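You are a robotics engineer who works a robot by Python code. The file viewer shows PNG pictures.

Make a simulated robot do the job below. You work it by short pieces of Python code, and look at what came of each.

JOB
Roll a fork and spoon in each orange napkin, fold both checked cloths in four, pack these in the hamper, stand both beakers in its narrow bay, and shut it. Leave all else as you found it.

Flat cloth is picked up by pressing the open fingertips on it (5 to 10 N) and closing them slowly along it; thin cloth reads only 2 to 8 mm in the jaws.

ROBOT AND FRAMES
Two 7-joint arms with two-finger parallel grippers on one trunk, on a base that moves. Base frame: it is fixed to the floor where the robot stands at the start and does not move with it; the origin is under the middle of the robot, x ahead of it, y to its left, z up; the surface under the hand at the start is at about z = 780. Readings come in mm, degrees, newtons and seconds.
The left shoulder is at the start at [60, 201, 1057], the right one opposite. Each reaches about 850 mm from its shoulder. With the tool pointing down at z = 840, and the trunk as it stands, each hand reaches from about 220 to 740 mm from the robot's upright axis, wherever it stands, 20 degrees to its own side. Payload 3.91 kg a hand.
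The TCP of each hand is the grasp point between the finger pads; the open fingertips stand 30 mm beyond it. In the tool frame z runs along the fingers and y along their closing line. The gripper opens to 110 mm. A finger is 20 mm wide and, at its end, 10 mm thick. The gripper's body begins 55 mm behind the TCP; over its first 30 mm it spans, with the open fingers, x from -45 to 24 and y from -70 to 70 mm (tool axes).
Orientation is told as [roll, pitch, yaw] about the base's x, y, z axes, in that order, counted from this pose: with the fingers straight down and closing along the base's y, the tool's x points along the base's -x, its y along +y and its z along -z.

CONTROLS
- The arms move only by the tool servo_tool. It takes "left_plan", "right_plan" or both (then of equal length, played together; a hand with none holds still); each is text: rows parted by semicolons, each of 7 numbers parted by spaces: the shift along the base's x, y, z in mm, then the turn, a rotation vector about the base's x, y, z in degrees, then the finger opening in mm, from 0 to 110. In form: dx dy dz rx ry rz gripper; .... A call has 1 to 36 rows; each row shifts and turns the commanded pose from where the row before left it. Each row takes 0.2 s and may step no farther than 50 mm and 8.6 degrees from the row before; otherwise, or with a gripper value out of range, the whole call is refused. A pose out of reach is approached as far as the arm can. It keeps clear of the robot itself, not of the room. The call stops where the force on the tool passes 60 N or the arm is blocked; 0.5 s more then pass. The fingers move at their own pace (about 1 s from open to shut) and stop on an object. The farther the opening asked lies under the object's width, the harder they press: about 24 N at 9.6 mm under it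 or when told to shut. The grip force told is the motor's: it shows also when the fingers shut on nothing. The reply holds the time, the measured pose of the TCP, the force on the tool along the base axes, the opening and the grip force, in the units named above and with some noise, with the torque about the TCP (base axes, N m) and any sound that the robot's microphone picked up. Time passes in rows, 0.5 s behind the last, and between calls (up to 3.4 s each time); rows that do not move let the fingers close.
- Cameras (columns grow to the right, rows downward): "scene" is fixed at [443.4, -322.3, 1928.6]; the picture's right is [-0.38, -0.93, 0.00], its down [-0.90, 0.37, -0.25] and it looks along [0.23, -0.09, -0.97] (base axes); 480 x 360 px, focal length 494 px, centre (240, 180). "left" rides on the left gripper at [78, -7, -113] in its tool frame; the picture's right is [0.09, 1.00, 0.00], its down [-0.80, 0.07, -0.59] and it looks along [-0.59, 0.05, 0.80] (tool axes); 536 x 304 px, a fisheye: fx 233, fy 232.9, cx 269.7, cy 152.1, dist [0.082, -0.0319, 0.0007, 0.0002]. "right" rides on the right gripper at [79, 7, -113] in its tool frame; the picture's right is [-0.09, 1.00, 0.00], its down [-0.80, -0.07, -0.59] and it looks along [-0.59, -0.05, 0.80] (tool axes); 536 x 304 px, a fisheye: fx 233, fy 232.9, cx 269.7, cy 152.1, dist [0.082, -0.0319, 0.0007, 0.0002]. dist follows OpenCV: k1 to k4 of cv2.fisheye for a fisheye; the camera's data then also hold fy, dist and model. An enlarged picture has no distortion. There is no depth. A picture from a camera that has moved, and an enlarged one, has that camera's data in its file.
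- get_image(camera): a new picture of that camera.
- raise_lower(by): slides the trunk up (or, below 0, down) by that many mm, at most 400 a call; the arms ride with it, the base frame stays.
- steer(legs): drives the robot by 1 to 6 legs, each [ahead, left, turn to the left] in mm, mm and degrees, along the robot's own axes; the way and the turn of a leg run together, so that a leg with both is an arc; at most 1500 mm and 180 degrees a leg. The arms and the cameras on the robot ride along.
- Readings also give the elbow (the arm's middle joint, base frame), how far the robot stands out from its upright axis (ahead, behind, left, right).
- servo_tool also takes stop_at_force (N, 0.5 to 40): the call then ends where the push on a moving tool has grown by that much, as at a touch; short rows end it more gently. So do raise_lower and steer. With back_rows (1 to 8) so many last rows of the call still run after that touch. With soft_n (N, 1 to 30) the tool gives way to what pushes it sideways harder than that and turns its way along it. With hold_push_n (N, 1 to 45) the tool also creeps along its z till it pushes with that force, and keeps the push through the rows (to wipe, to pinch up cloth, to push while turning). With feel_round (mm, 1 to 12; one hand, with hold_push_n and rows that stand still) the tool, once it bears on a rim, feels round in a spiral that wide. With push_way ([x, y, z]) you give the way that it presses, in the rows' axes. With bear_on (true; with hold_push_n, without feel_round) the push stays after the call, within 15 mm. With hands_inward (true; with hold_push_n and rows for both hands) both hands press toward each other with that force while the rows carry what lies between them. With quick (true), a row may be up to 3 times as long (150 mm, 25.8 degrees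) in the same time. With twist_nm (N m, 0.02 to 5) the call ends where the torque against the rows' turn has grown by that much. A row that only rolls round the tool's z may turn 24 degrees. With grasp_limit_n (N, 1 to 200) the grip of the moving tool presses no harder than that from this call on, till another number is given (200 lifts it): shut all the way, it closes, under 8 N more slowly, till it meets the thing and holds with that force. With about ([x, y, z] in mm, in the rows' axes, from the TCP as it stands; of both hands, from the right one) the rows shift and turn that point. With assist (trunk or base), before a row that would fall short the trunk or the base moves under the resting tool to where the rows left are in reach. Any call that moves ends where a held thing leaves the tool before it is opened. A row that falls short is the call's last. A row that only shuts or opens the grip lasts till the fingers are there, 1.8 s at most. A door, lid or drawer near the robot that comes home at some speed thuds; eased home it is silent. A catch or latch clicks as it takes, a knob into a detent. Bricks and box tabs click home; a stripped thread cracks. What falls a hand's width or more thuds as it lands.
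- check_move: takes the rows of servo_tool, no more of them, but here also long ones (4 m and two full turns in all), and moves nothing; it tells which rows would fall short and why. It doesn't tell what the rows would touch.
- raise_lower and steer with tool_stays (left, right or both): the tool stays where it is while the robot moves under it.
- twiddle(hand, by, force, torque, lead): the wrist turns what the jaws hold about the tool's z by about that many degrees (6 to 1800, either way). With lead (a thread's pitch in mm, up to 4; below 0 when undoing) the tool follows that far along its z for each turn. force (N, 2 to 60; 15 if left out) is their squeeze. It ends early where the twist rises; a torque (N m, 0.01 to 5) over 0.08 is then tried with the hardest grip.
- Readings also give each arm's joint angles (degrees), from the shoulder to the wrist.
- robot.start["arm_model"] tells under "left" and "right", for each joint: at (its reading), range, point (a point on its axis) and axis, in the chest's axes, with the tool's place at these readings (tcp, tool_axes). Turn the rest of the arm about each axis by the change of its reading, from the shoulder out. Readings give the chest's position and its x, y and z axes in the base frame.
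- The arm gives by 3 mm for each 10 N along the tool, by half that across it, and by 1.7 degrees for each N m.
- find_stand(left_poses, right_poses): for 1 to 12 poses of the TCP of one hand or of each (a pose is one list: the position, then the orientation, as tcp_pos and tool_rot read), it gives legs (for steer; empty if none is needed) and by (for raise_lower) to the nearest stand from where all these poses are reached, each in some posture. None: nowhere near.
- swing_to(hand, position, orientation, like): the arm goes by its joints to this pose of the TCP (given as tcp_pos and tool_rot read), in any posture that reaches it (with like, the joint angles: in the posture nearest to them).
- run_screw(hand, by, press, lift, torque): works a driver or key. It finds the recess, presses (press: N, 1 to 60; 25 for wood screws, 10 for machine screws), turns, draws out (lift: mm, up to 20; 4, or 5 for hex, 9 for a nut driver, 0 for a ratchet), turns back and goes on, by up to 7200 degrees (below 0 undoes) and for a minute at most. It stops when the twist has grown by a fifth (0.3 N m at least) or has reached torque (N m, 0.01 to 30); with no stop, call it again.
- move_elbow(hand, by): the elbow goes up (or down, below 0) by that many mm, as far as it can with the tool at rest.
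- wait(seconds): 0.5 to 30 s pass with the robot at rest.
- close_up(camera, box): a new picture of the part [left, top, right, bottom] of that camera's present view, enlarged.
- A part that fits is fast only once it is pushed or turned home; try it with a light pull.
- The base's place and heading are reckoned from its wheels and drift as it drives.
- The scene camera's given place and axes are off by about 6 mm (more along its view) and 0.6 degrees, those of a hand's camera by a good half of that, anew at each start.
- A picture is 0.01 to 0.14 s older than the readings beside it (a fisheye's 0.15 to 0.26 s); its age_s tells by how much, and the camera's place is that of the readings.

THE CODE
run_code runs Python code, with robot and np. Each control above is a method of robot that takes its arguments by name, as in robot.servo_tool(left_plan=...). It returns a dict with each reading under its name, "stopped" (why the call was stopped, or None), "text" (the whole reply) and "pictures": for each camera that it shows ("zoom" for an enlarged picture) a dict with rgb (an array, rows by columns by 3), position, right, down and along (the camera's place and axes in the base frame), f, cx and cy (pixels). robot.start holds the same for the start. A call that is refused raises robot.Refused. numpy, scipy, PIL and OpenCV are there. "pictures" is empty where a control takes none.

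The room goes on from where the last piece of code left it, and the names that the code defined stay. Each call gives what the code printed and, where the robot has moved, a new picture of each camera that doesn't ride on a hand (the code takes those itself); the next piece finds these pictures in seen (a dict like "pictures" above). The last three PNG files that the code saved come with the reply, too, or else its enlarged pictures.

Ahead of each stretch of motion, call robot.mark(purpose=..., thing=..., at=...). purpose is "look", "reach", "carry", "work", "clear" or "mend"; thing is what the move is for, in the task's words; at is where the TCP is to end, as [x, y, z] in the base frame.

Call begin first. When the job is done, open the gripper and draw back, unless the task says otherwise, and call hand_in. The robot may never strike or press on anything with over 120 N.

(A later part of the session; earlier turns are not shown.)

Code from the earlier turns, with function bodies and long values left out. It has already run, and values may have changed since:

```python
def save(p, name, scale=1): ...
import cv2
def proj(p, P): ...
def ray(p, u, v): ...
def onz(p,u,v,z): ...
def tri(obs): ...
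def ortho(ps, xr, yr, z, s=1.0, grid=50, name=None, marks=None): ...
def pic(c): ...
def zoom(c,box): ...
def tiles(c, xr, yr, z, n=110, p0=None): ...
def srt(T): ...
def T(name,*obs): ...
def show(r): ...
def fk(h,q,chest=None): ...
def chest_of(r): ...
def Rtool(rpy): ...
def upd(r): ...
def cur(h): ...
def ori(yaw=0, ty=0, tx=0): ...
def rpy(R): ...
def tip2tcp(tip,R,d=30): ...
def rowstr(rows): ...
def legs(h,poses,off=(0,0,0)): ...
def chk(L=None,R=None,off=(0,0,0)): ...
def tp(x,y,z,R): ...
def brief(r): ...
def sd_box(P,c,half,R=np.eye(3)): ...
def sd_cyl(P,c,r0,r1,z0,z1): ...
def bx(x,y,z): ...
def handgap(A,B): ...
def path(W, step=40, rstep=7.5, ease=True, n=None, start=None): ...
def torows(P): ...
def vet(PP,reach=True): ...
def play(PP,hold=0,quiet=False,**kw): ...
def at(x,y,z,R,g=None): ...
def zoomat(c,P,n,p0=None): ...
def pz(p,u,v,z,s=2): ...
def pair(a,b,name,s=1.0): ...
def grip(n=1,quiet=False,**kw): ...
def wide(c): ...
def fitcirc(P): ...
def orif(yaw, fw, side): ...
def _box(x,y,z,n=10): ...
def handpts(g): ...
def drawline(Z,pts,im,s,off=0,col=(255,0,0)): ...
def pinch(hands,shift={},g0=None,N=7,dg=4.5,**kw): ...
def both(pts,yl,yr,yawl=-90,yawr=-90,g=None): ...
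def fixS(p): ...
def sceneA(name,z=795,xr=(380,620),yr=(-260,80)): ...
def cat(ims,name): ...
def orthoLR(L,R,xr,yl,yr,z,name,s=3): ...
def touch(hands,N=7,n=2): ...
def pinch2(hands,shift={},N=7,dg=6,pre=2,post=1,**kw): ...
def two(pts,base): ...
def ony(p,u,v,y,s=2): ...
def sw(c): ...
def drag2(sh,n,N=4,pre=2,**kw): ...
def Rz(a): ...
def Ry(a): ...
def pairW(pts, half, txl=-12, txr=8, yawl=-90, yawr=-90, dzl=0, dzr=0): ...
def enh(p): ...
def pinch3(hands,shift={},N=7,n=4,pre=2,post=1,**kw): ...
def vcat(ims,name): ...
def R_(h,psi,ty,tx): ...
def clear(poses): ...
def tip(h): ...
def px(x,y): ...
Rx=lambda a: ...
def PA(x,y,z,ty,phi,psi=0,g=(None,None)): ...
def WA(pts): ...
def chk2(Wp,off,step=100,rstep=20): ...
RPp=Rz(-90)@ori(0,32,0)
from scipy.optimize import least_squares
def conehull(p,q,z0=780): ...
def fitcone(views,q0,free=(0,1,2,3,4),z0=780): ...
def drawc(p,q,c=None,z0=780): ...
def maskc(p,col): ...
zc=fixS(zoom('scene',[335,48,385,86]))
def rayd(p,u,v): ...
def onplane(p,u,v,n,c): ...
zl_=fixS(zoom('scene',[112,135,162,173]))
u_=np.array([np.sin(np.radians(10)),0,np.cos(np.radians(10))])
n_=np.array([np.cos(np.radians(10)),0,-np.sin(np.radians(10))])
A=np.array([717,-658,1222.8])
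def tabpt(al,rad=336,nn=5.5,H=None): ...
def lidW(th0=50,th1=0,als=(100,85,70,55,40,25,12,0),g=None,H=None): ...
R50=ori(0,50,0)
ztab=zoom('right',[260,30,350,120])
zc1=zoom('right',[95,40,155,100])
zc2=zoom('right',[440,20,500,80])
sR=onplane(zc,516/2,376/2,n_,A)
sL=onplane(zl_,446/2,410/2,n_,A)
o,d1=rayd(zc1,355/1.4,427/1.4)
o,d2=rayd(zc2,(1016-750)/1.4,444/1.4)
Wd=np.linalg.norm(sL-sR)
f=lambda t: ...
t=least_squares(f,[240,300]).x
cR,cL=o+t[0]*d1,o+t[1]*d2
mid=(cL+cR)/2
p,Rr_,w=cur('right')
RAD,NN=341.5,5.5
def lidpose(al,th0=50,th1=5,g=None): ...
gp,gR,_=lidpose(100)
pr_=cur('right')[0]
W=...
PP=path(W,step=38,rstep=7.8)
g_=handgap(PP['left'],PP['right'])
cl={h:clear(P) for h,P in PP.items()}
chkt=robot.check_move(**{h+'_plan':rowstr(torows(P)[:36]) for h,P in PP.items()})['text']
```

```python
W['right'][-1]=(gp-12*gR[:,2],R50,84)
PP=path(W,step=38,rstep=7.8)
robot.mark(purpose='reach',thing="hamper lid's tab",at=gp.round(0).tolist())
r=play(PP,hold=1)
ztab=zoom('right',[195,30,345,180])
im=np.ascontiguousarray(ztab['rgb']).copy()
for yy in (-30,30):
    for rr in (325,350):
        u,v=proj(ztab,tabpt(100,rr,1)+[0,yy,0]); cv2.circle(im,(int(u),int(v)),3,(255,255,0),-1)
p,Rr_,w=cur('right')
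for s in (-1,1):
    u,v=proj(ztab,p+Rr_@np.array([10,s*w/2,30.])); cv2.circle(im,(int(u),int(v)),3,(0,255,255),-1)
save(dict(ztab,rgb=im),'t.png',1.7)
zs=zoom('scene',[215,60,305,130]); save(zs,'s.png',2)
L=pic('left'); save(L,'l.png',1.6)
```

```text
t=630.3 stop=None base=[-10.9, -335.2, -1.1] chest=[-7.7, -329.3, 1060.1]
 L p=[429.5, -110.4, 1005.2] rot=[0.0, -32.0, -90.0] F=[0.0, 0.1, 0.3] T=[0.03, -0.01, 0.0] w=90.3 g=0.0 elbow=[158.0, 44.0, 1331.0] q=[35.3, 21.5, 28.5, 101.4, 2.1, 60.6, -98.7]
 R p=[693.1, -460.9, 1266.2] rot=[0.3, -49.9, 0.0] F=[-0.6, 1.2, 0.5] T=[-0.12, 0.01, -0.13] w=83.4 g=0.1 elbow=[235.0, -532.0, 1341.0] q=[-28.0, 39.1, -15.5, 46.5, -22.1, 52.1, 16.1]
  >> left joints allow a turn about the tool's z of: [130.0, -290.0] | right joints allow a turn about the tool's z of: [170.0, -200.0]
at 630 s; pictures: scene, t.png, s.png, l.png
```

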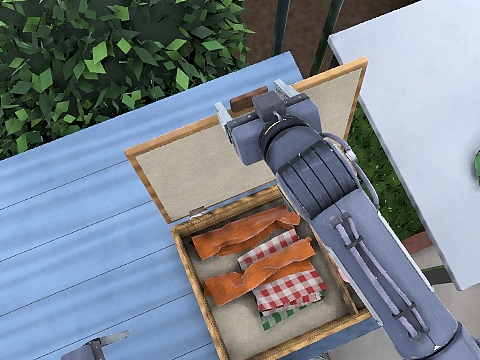

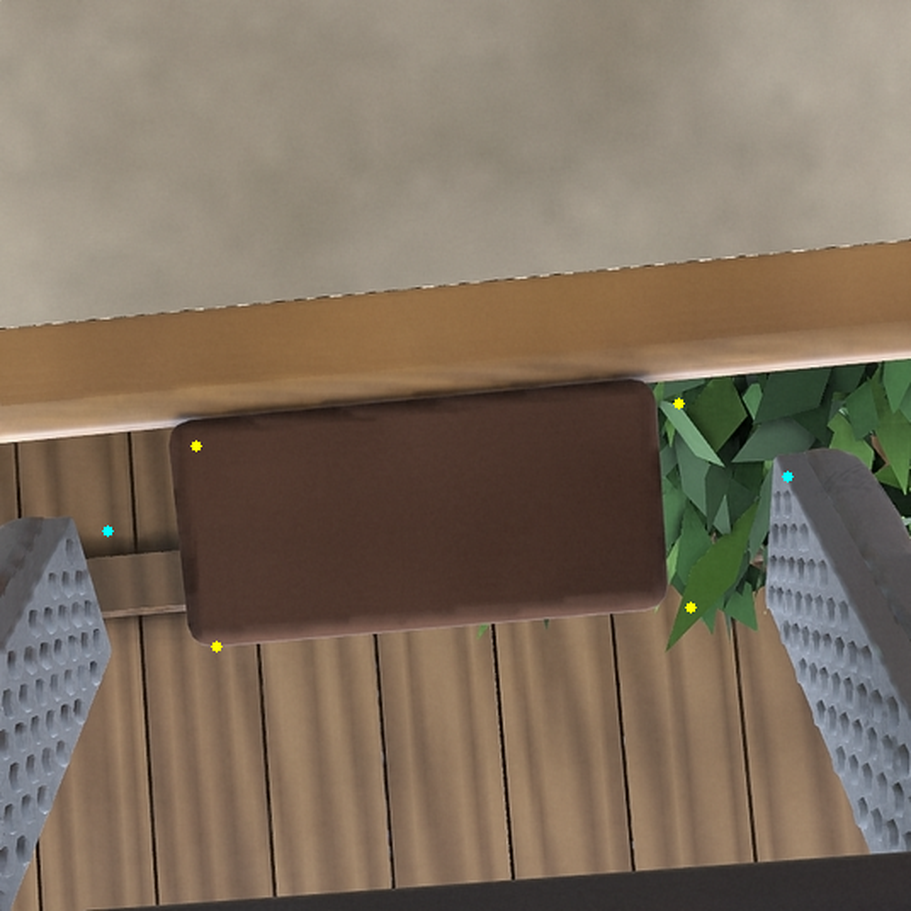

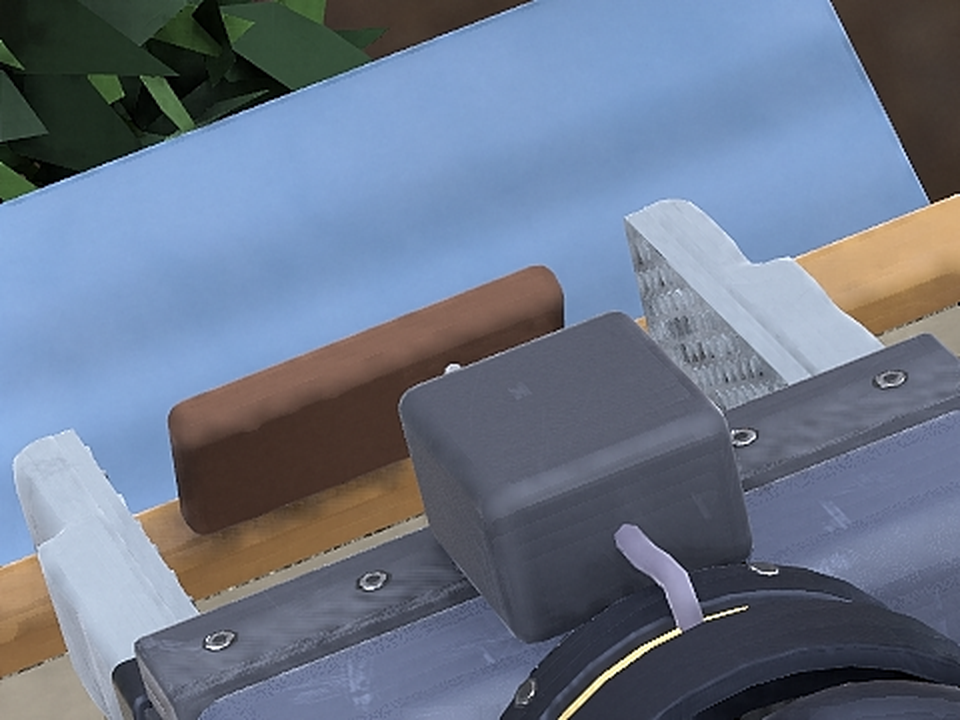

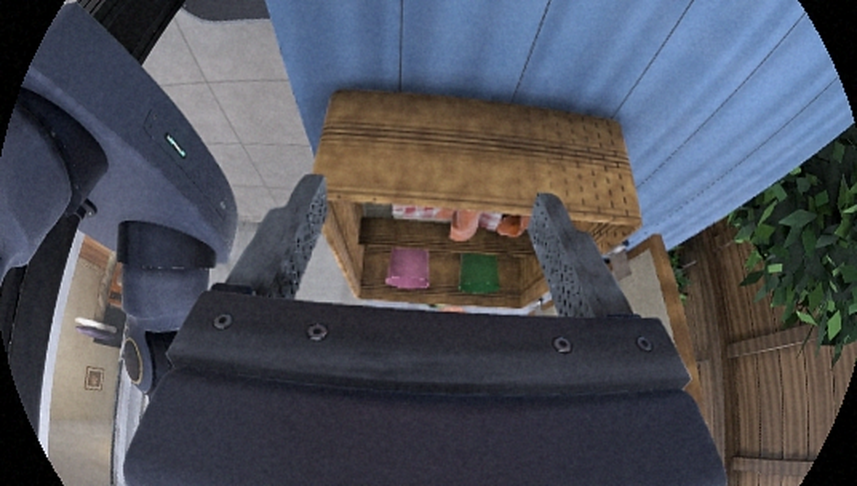

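```python
PP=path({'right':[(gp,R50,72)]},n=2)
r=play(PP,quiet=True,stop_at_force=8)
print(r['right_ft_force'],r['right_tcp_pos'])
if not r['stopped']:
    r=grip(3,right=0,grasp_limit_n=25)
ztab=zoom('right',[195,30,345,180]); save(ztab,'t.png',1.5)
zs=zoom('scene',[215,60,305,130]); save(zs,'s.png',2)
```

```text
[-0.8, 0.8, 0.5] [703.3, -460.6, 1256.0]
t=632.5 stop=None base=[-10.9, -335.2, -1.1] chest=[-7.7, -329.3, 1060.1]
 L p=[429.5, -110.4, 1005.2] rot=[0.1, -32.0, -90.0] F=[-0.2, -0.1, 0.3] T=[0.04, -0.04, 0.02] w=90.3 g=0.1 elbow=[158.0, 44.0, 1331.0] q=[35.3, 21.5, 28.5, 101.4, 2.1, 60.6, -98.7]
 R p=[703.0, -461.2, 1256.5] rot=[-0.2, -50.1, -0.2] F=[-1.5, 0.1, 0.5] T=[-0.04, -0.03, -0.06] w=59.7 g=24.2 elbow=[243.0, -528.0, 1335.0] q=[-27.3, 40.8, -15.7, 45.4, -22.1, 51.2, 16.5]
  >> right joints allow a turn about the tool's z of: [170.0, -200.0]
at 632 s; pictures: scene, t.png, s.png
```

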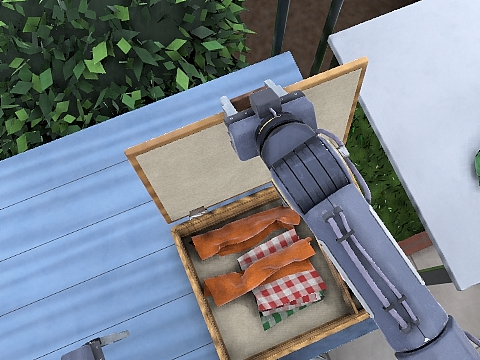

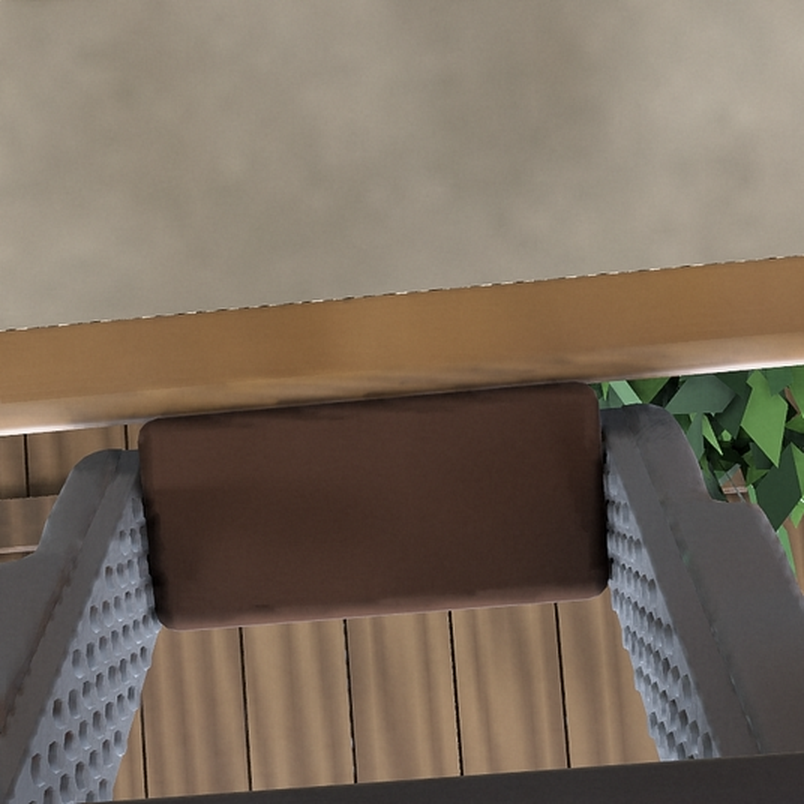

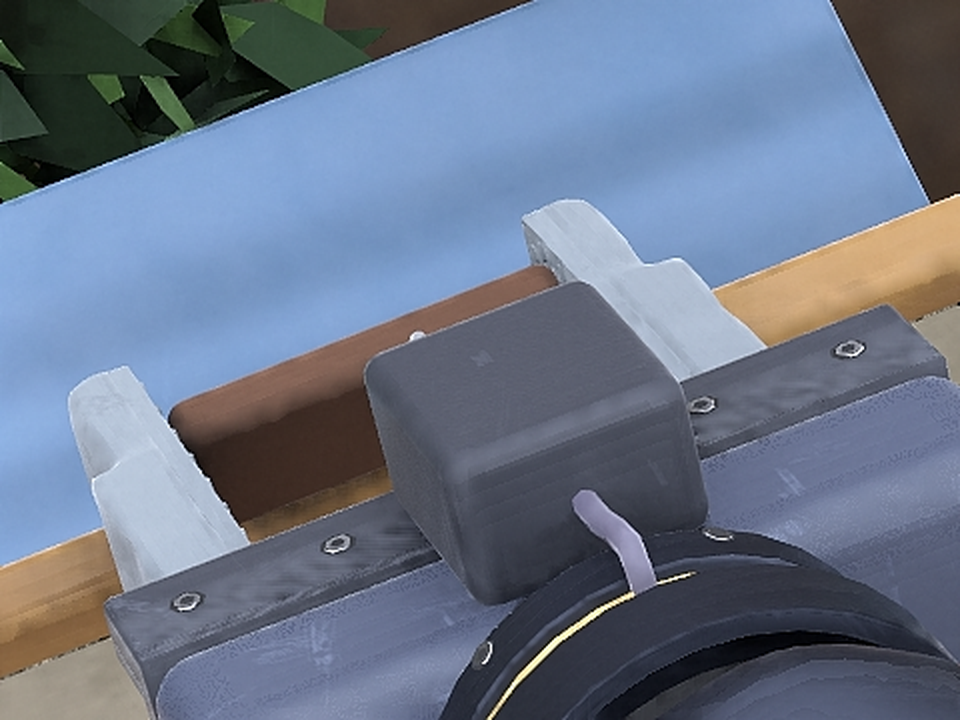

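```python
def arc(als):
    return {'right':[(cur('right')[0],cur('right')[1],0)]+[lidpose(a,g=0) for a in als]}
full=arc(np.arange(96,-1,-4)); txt=robot.check_move(right_plan=rowstr(torows(full['right'])))['text']; print(txt)
if 'every row' in txt:
    robot.mark(purpose='work',thing='hamper lid: shut it',at=lidpose(0)[0].round(0).tolist())
    r=play(arc([99,97,94,90,86,82,78,74,70,66,62.5,60]),hold=2)
    ztab=zoom('right',[195,30,345,180]); save(ztab,'t.png',1.5)
```

```text
every row is in reach
t=635.3 stop=None base=[-10.9, -335.2, -1.1] chest=[-7.8, -329.7, 1060.0]
 L p=[429.7, -110.8, 1004.4] rot=[0.0, -32.0, -90.0] F=[-0.3, -0.1, 0.1] T=[0.03, -0.05, 0.02] w=90.3 g=0.0 elbow=[158.0, 44.0, 1331.0] q=[35.3, 21.7, 28.4, 101.4, 2.1, 60.5, -98.7]
 R p=[477.4, -461.9, 1223.6] rot=[0.0, -32.7, 0.3] F=[2.1, -1.2, -3.1] T=[0.06, -0.29, -0.04] w=60.0 g=24.0 elbow=[88.0, -608.0, 1387.0] q=[-44.7, 10.2, -16.8, 88.0, -31.0, 63.0, 31.1]
  >> right joints allow a turn about the tool's z of: [200.0, -200.0]
at 635 s; pictures: scene, t.png
```

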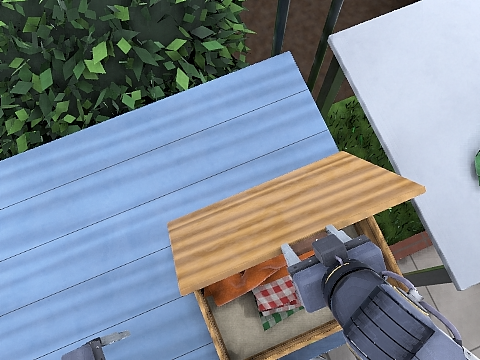

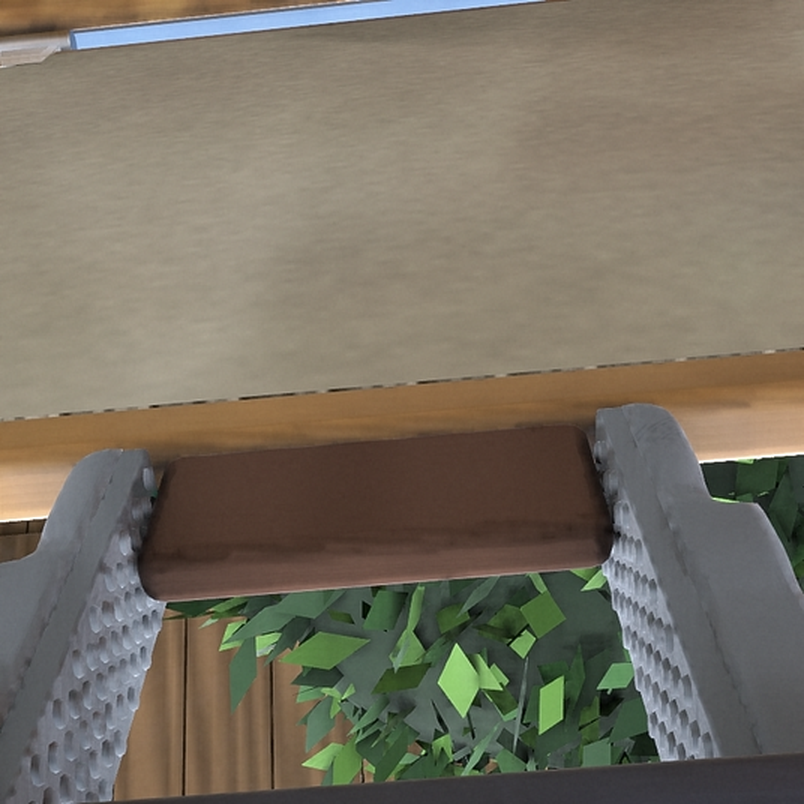

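```python
r=play(arc([58,54.5,50.5,46.5,42.5,38.5,34.5,30.5,27,25]),hold=2)
ztab=zoom('right',[195,30,345,180]); R=pic('right'); pair(ztab,R,'t.png',1.4)
```

```text
t=637.9 stop=None base=[-10.9, -335.2, -1.1] chest=[-8.3, -329.6, 1060.1]
 L p=[429.5, -110.8, 1004.4] rot=[0.1, -32.0, -90.0] F=[0.0, 0.2, -0.2] T=[-0.03, -0.02, 0.0] w=90.3 g=0.0 elbow=[159.0, 44.0, 1330.0] q=[35.3, 21.7, 28.4, 101.3, 2.0, 60.5, -98.7]
 R p=[340.0, -460.3, 1078.5] rot=[0.0, -16.0, 0.0] F=[0.7, 0.4, -0.6] T=[-0.03, -0.28, -0.04] w=60.0 g=23.4 elbow=[50.0, -643.0, 1380.0] q=[-46.0, 1.4, -14.4, 119.8, -29.3, 58.4, 43.3]
  >> right joints allow a turn about the tool's z of: [130.0, -210.0]
at 638 s; pictures: scene, t.png
```

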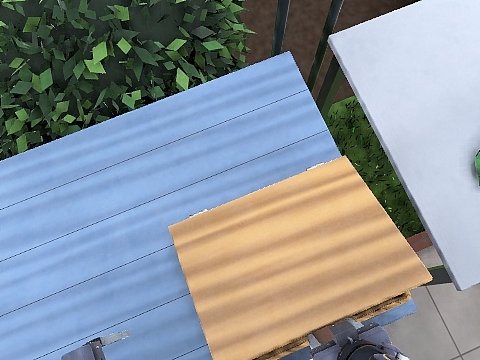

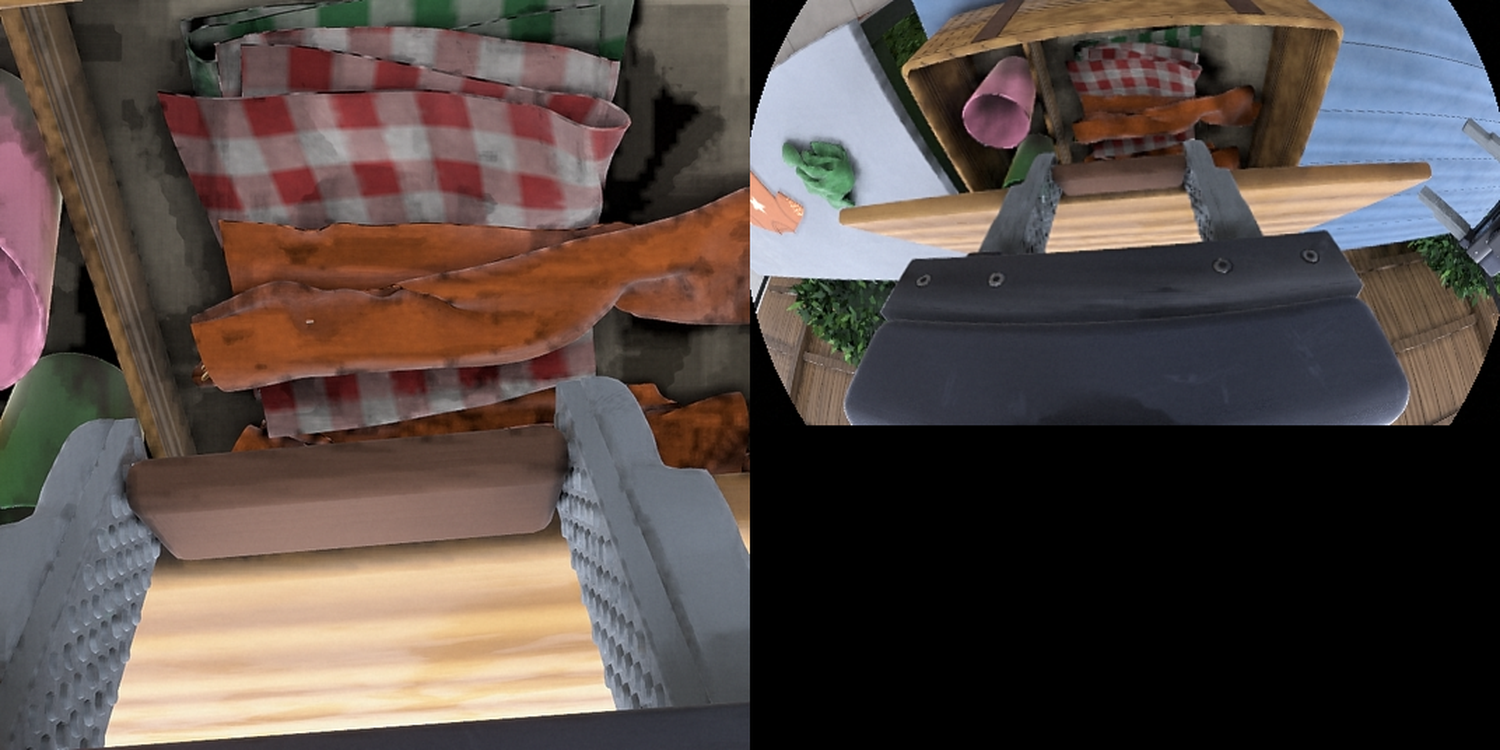

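```python
r=play(arc([23,20,16.5,13,10,7.5,5.5,4,3]),quiet=True); print(r['right_ft_force'],r['right_tcp_pos'])
if not r['stopped']:
    r=play(arc([2.2,1.5,1.0,0.5,0.1,-0.3,-0.7]),stop_at_force=5)
R=pic('right'); L=pic('left'); pair(L,R,'lr.png',1.5)
zl=zoom('left',[180,40,420,200]); save(zl,'l.png',1.8)
```

```text
[-1.9, 0.9, -0.3] [310.1, -460.3, 951.7]
t=641.3 stop=stopped in row 3 (right hand): the force on the tool changed by as much as was asked; the commanded pose now lies on the row's line, as far along as the tool got base=[-10.9, -335.2, -1.1] chest=[-8.4, -329.1, 1060.3]
 L p=[429.4, -110.3, 1004.4] rot=[0.1, -32.0, -90.0] F=[-0.3, -0.4, -0.4] T=[0.03, -0.05, 0.03] w=90.3 g=0.0 elbow=[159.0, 44.0, 1331.0] q=[35.3, 21.8, 28.4, 101.3, 2.0, 60.5, -98.7]
 R p=[310.2, -460.3, 945.8] rot=[0.0, -5.1, 0.0] F=[-1.4, 2.6, -1.7] T=[-0.01, 0.25, 0.01] w=59.7 g=23.8 elbow=[125.0, -581.0, 1386.0] q=[-40.3, 17.8, -19.8, 131.2, -24.6, 37.0, 39.8]
  >> right joints allow a turn about the tool's z of: [220.0, -230.0] | stopped in row 3 (right hand): the force on the tool changed by as much as was asked; the commanded pose now lies on the row's line, as far along as the tool got
at 641 s; pictures: scene, lr.png, l.png
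```

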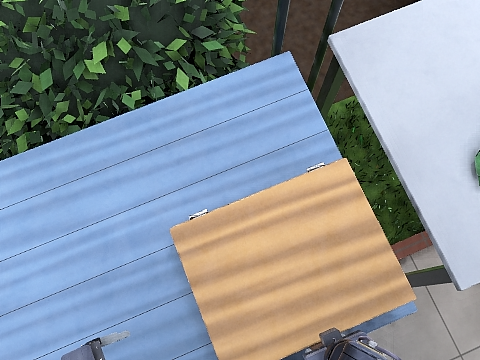

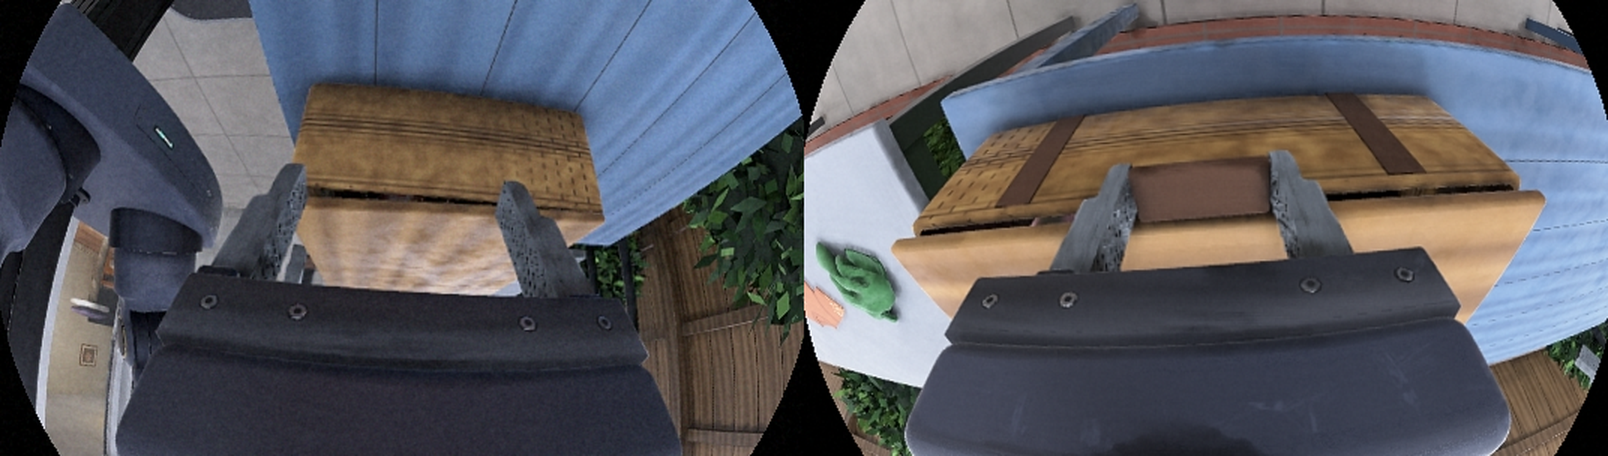

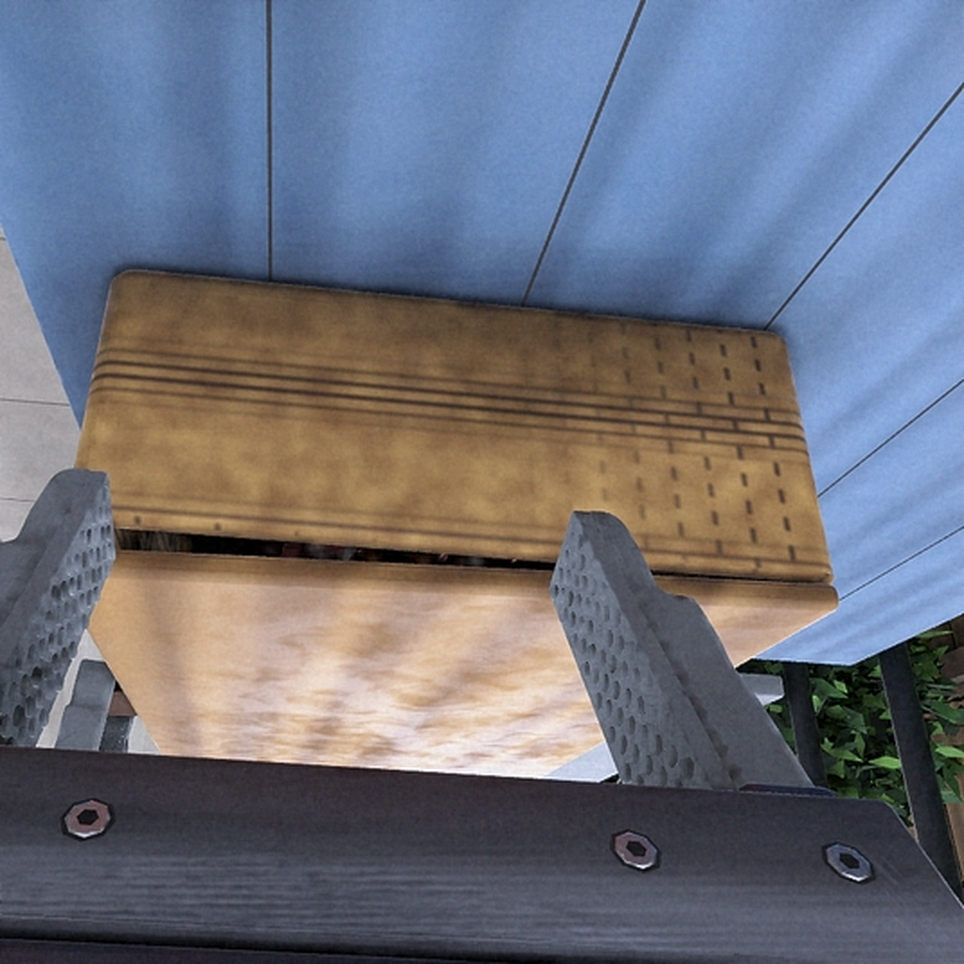

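```python
a=zoom('right',[60,90,240,180]); b=zoom('right',[310,70,490,160]); pair(enh(a) if False else a,b,'z.png',1.5)
a=zoom('left',[195,105,305,160]); b=zoom('left',[305,110,415,165]); pair(a,b,'l.png',1.5)
```

```text
at 641 s; pictures: z.png, l.png
```

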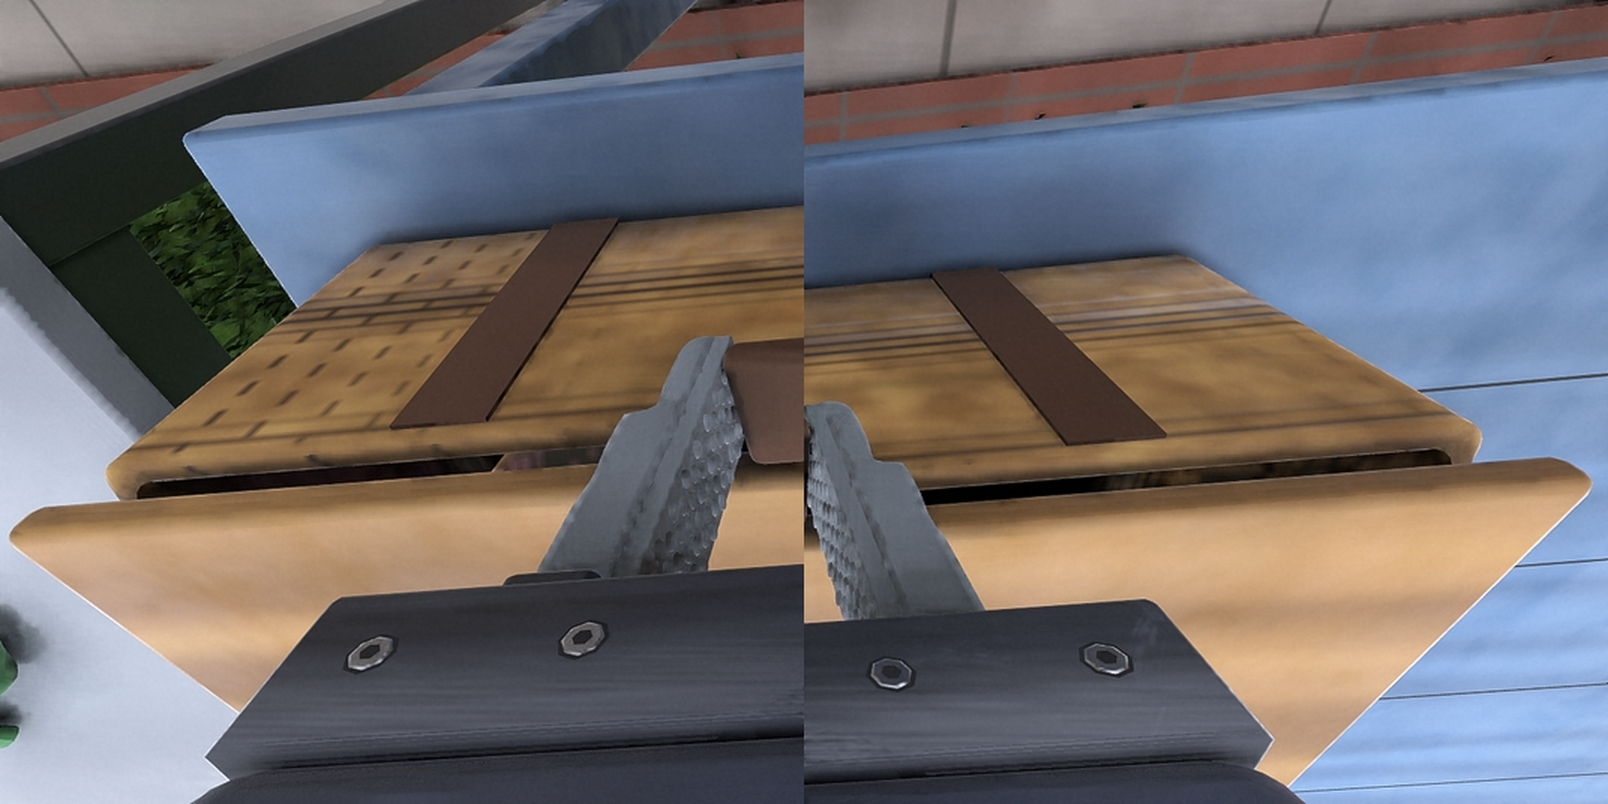

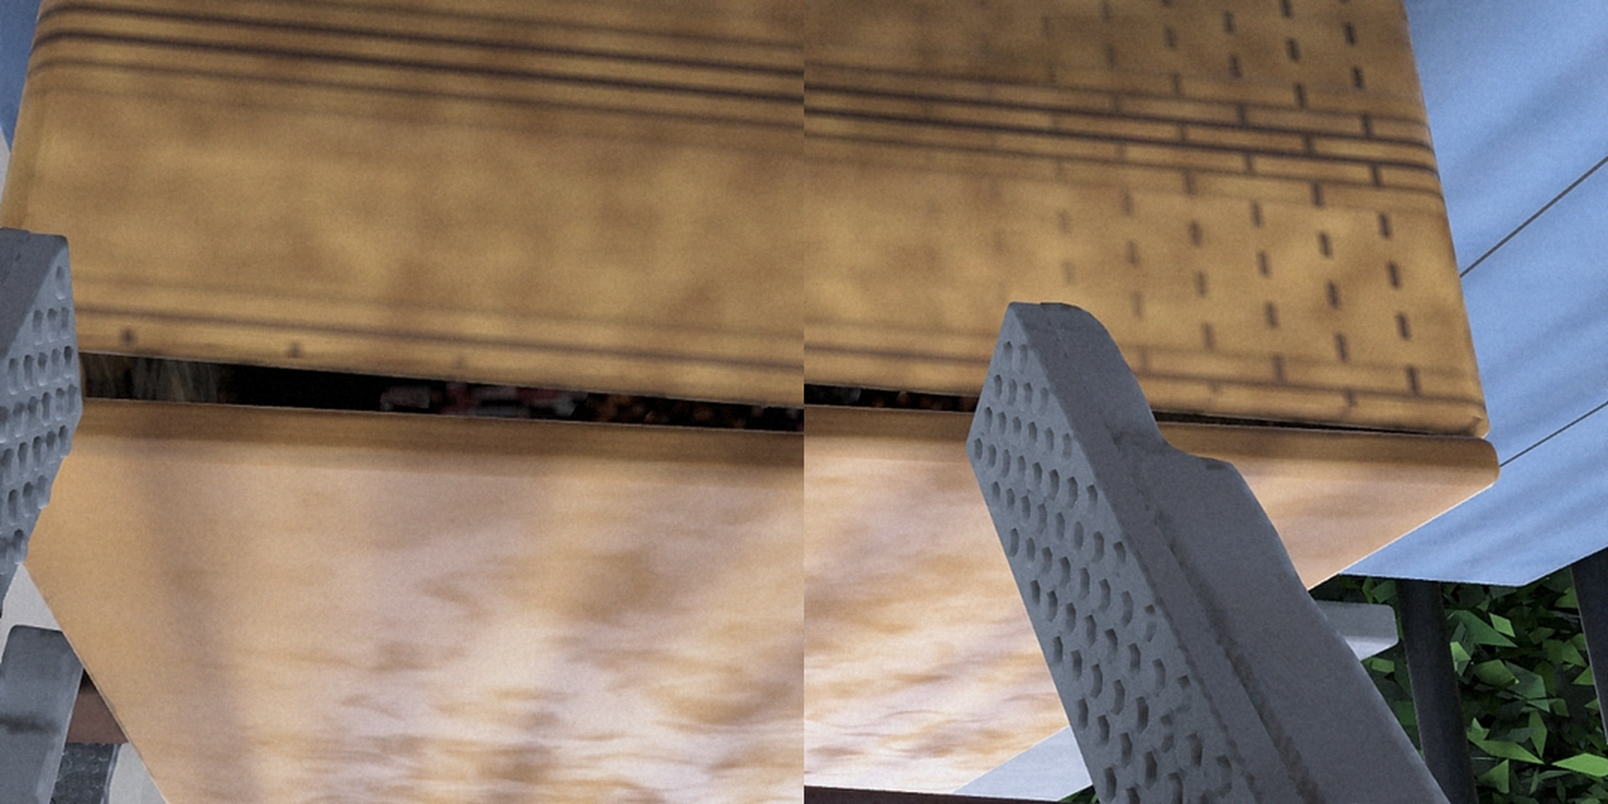

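```python
r=play(arc([1.5,1.1,0.7,0.35,0,-0.35,-0.7]),stop_at_force=12)
a=zoom('left',[195,105,305,160]); b=zoom('right',[310,70,490,160]); pair(a,b,'l.png',1.5)
```

```text
t=643.5 stop=stopped in row 7 (right hand): the force on the tool changed by as much as was asked; the commanded pose now lies on the row's line, as far along as the tool got base=[-10.9, -335.2, -1.1] chest=[-8.8, -329.1, 1060.3]
 L p=[429.4, -110.3, 1004.3] rot=[0.0, -32.0, -90.0] F=[-0.5, -0.6, -0.1] T=[0.07, -0.07, 0.04] w=90.3 g=0.0 elbow=[159.0, 44.0, 1330.0] q=[35.2, 21.8, 28.4, 101.2, 2.0, 60.5, -98.6]
 R p=[310.2, -460.9, 934.8] rot=[-0.1, -5.2, 0.1] F=[-4.2, 2.8, 1.4] T=[-0.34, -0.17, -0.1] w=59.7 g=23.5 elbow=[134.0, -575.0, 1384.0] q=[-39.6, 19.7, -20.1, 131.9, -25.2, 34.2, 40.1]
  >> right joints allow a turn about the tool's z of: [220.0, -250.0] | stopped in row 7 (right hand): the force on the tool changed by as much as was asked; the commanded pose now lies on the row's line, as far along as the tool got
at 644 s; pictures: scene, l.png
```

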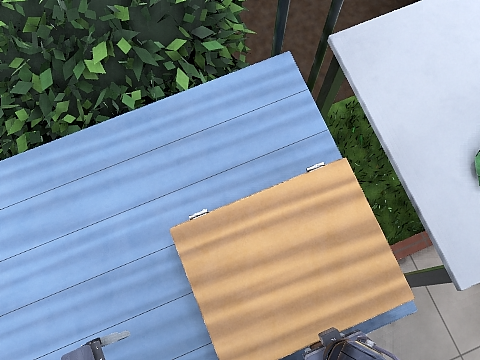

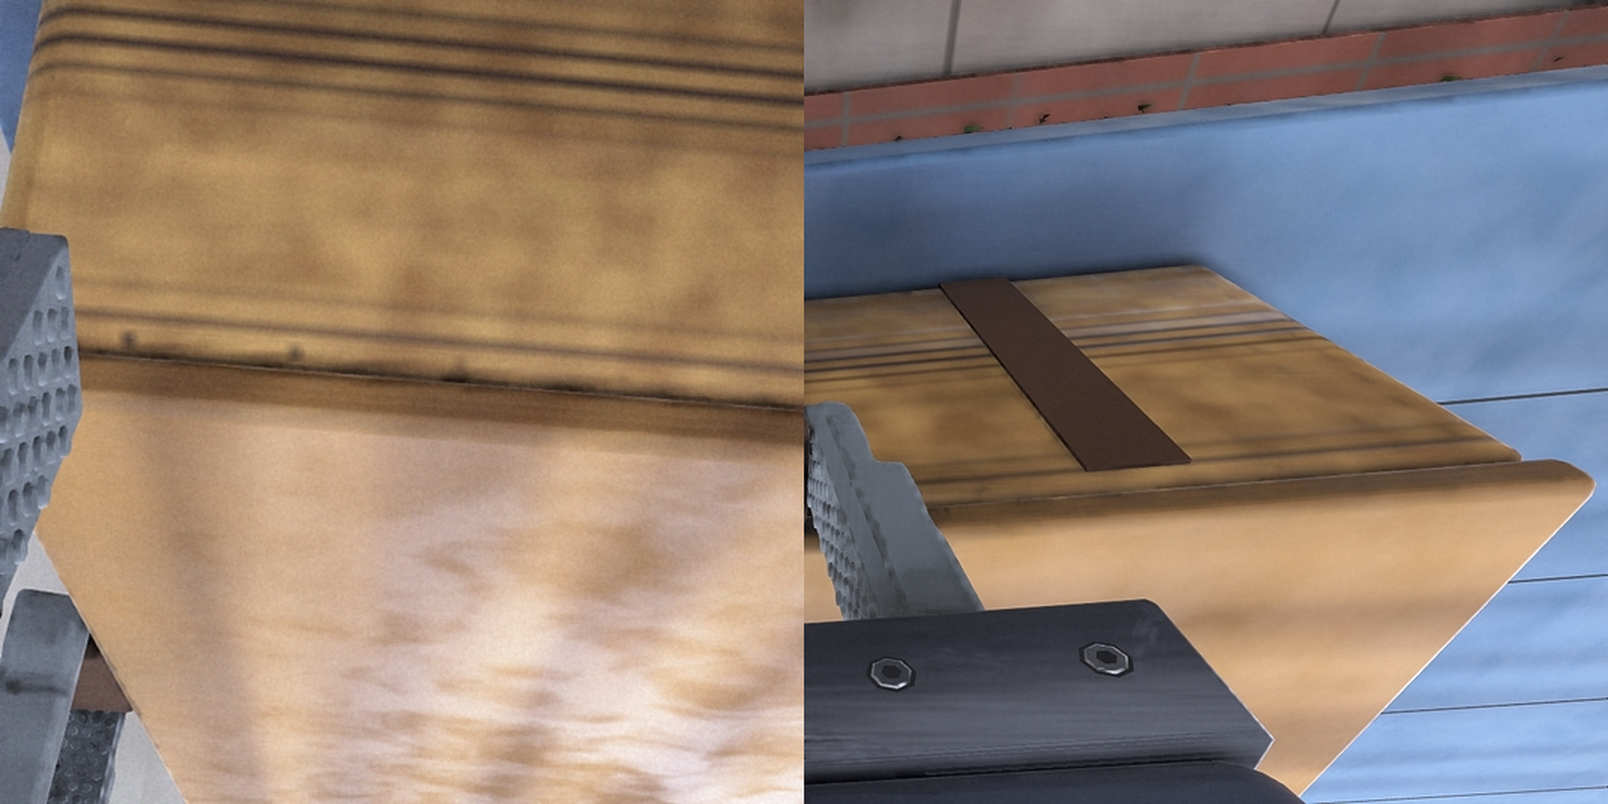

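```python
p,Rr_,_=cur('right'); robot.mark(purpose='clear',thing='hamper lid',at=(p+[-8,0,115]).round(0).tolist())
r=grip(1,quiet=True,right=88,grasp_limit_n=200)
PP=path({'right':[(p+[-3,0,35],Rr_,90),(p+[-8,0,115],Rr_,90)]},step=30)
txt=robot.check_move(right_plan=rowstr(torows(PP['right'])))['text']; print(txt, cur('right')[2])
if 'every row' in txt and cur('right')[2]>80:
    r=play(PP,hold=2)
R=pic('right'); L=pic('left'); pair(L,R,'lr.png',1.5)
a=zoom('left',[195,105,305,160]); b=zoom('left',[305,110,415,165]); pair(a,b,'l.png',1.3)
S=pic('scene'); save(S,'s.png',2)
```

```text
every row is in reach 87.9
t=647.0 stop=None base=[-10.9, -335.2, -1.1] chest=[-8.5, -329.4, 1060.4]
 L p=[429.5, -110.6, 1004.4] rot=[0.1, -32.0, -90.0] F=[-0.6, -0.4, -0.4] T=[0.02, -0.08, 0.04] w=90.3 g=0.0 elbow=[159.0, 44.0, 1331.0] q=[35.3, 21.8, 28.4, 101.3, 2.0, 60.5, -98.7]
 R p=[303.4, -461.5, 1049.1] rot=[-0.1, -5.0, 0.1] F=[-0.3, 0.8, 0.0] T=[-0.12, -0.04, -0.02] w=90.9 g=0.0 elbow=[59.0, -635.0, 1382.0] q=[-45.2, 3.3, -15.7, 122.4, -21.8, 61.7, 39.1]
  >> right joints allow a turn about the tool's z of: [130.0, -210.0]
at 647 s; pictures: scene, lr.png, l.png, s.png
```

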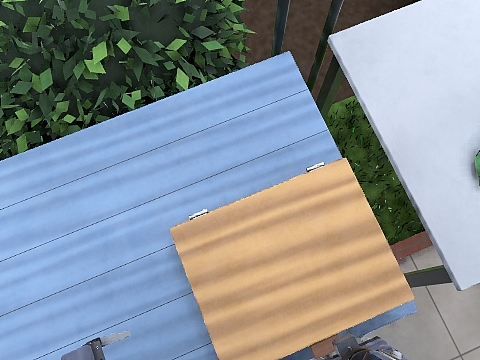

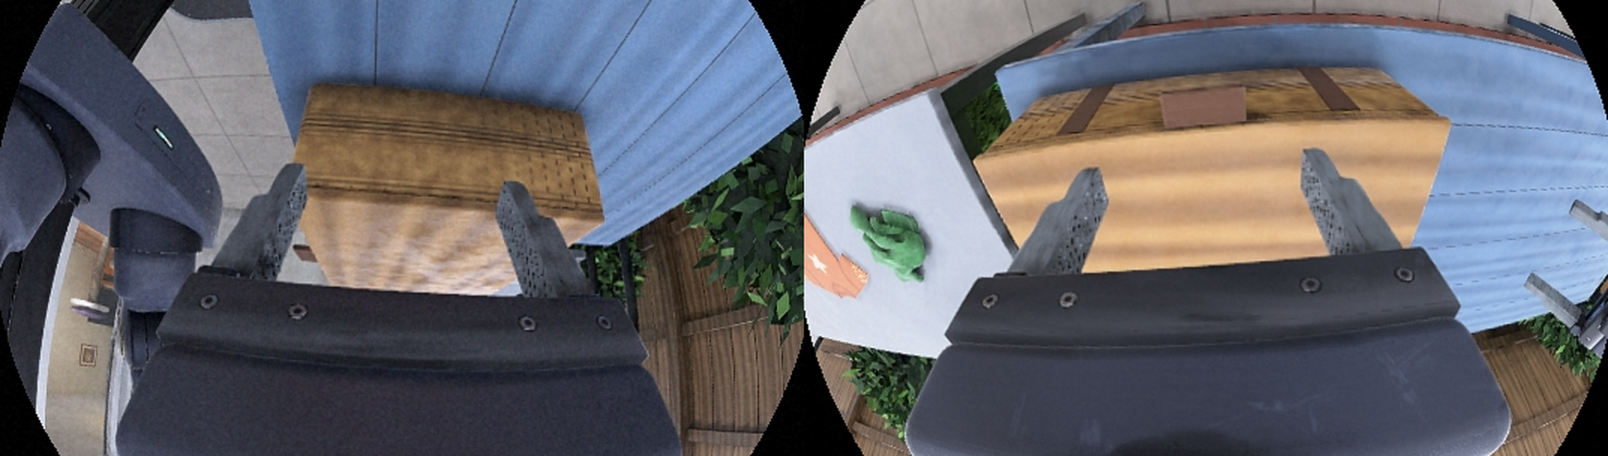

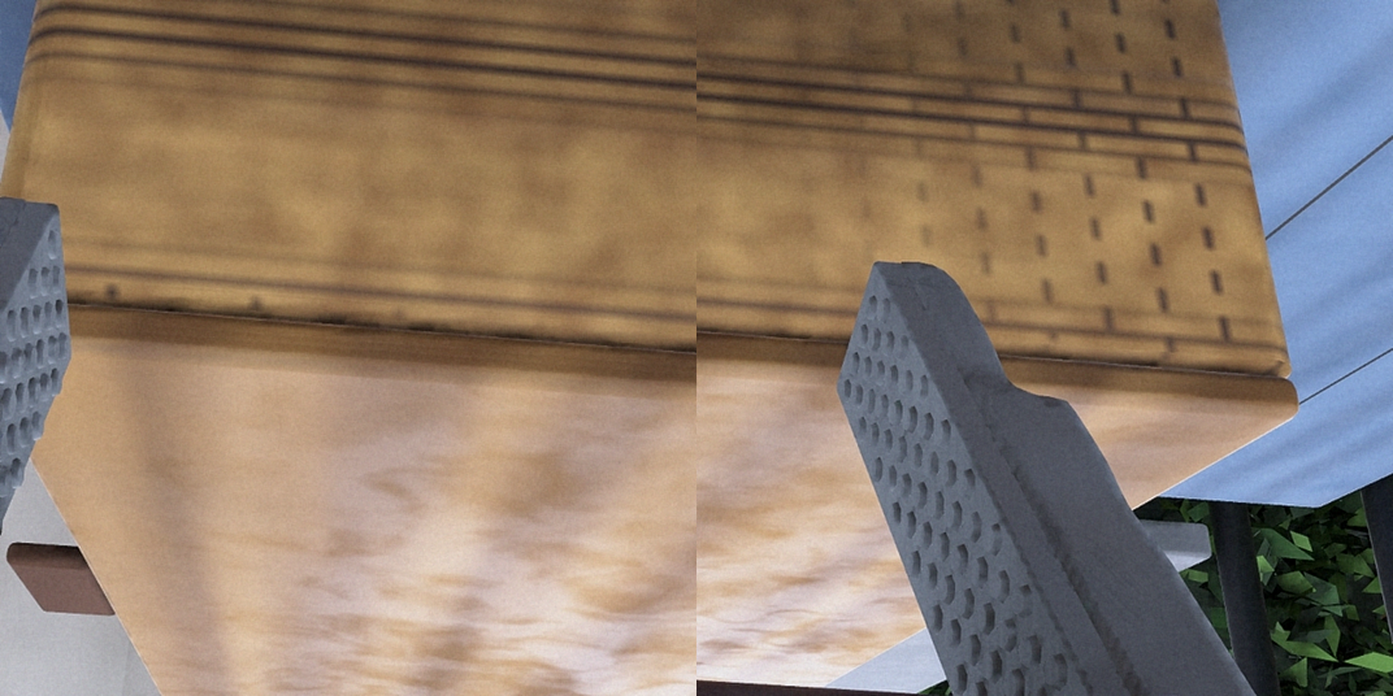

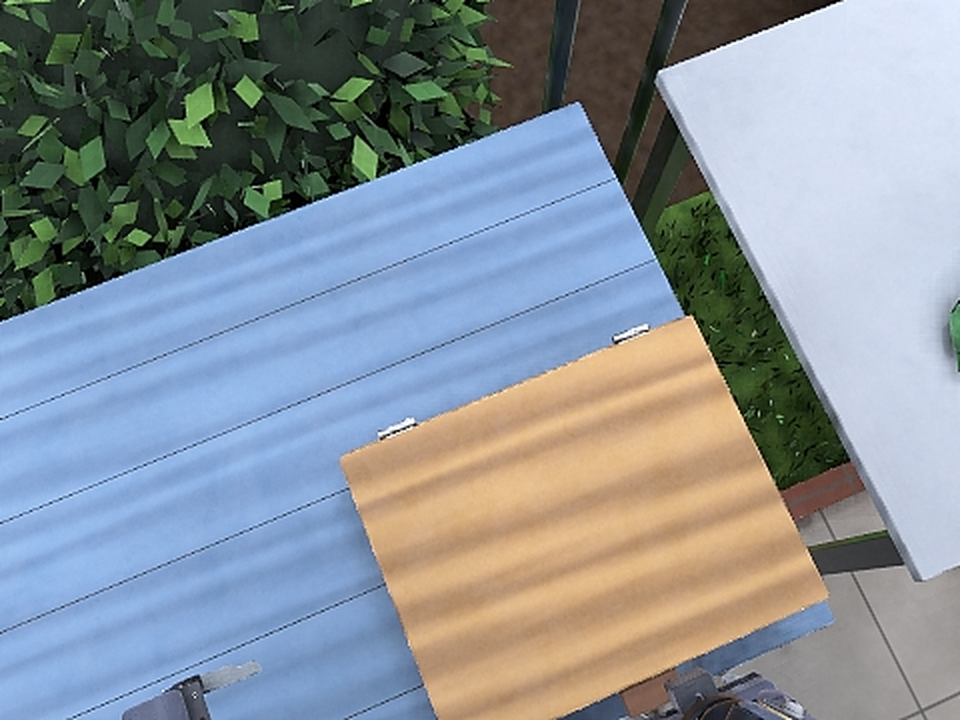

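Request:
hand_in()

```text
Handed in.
```

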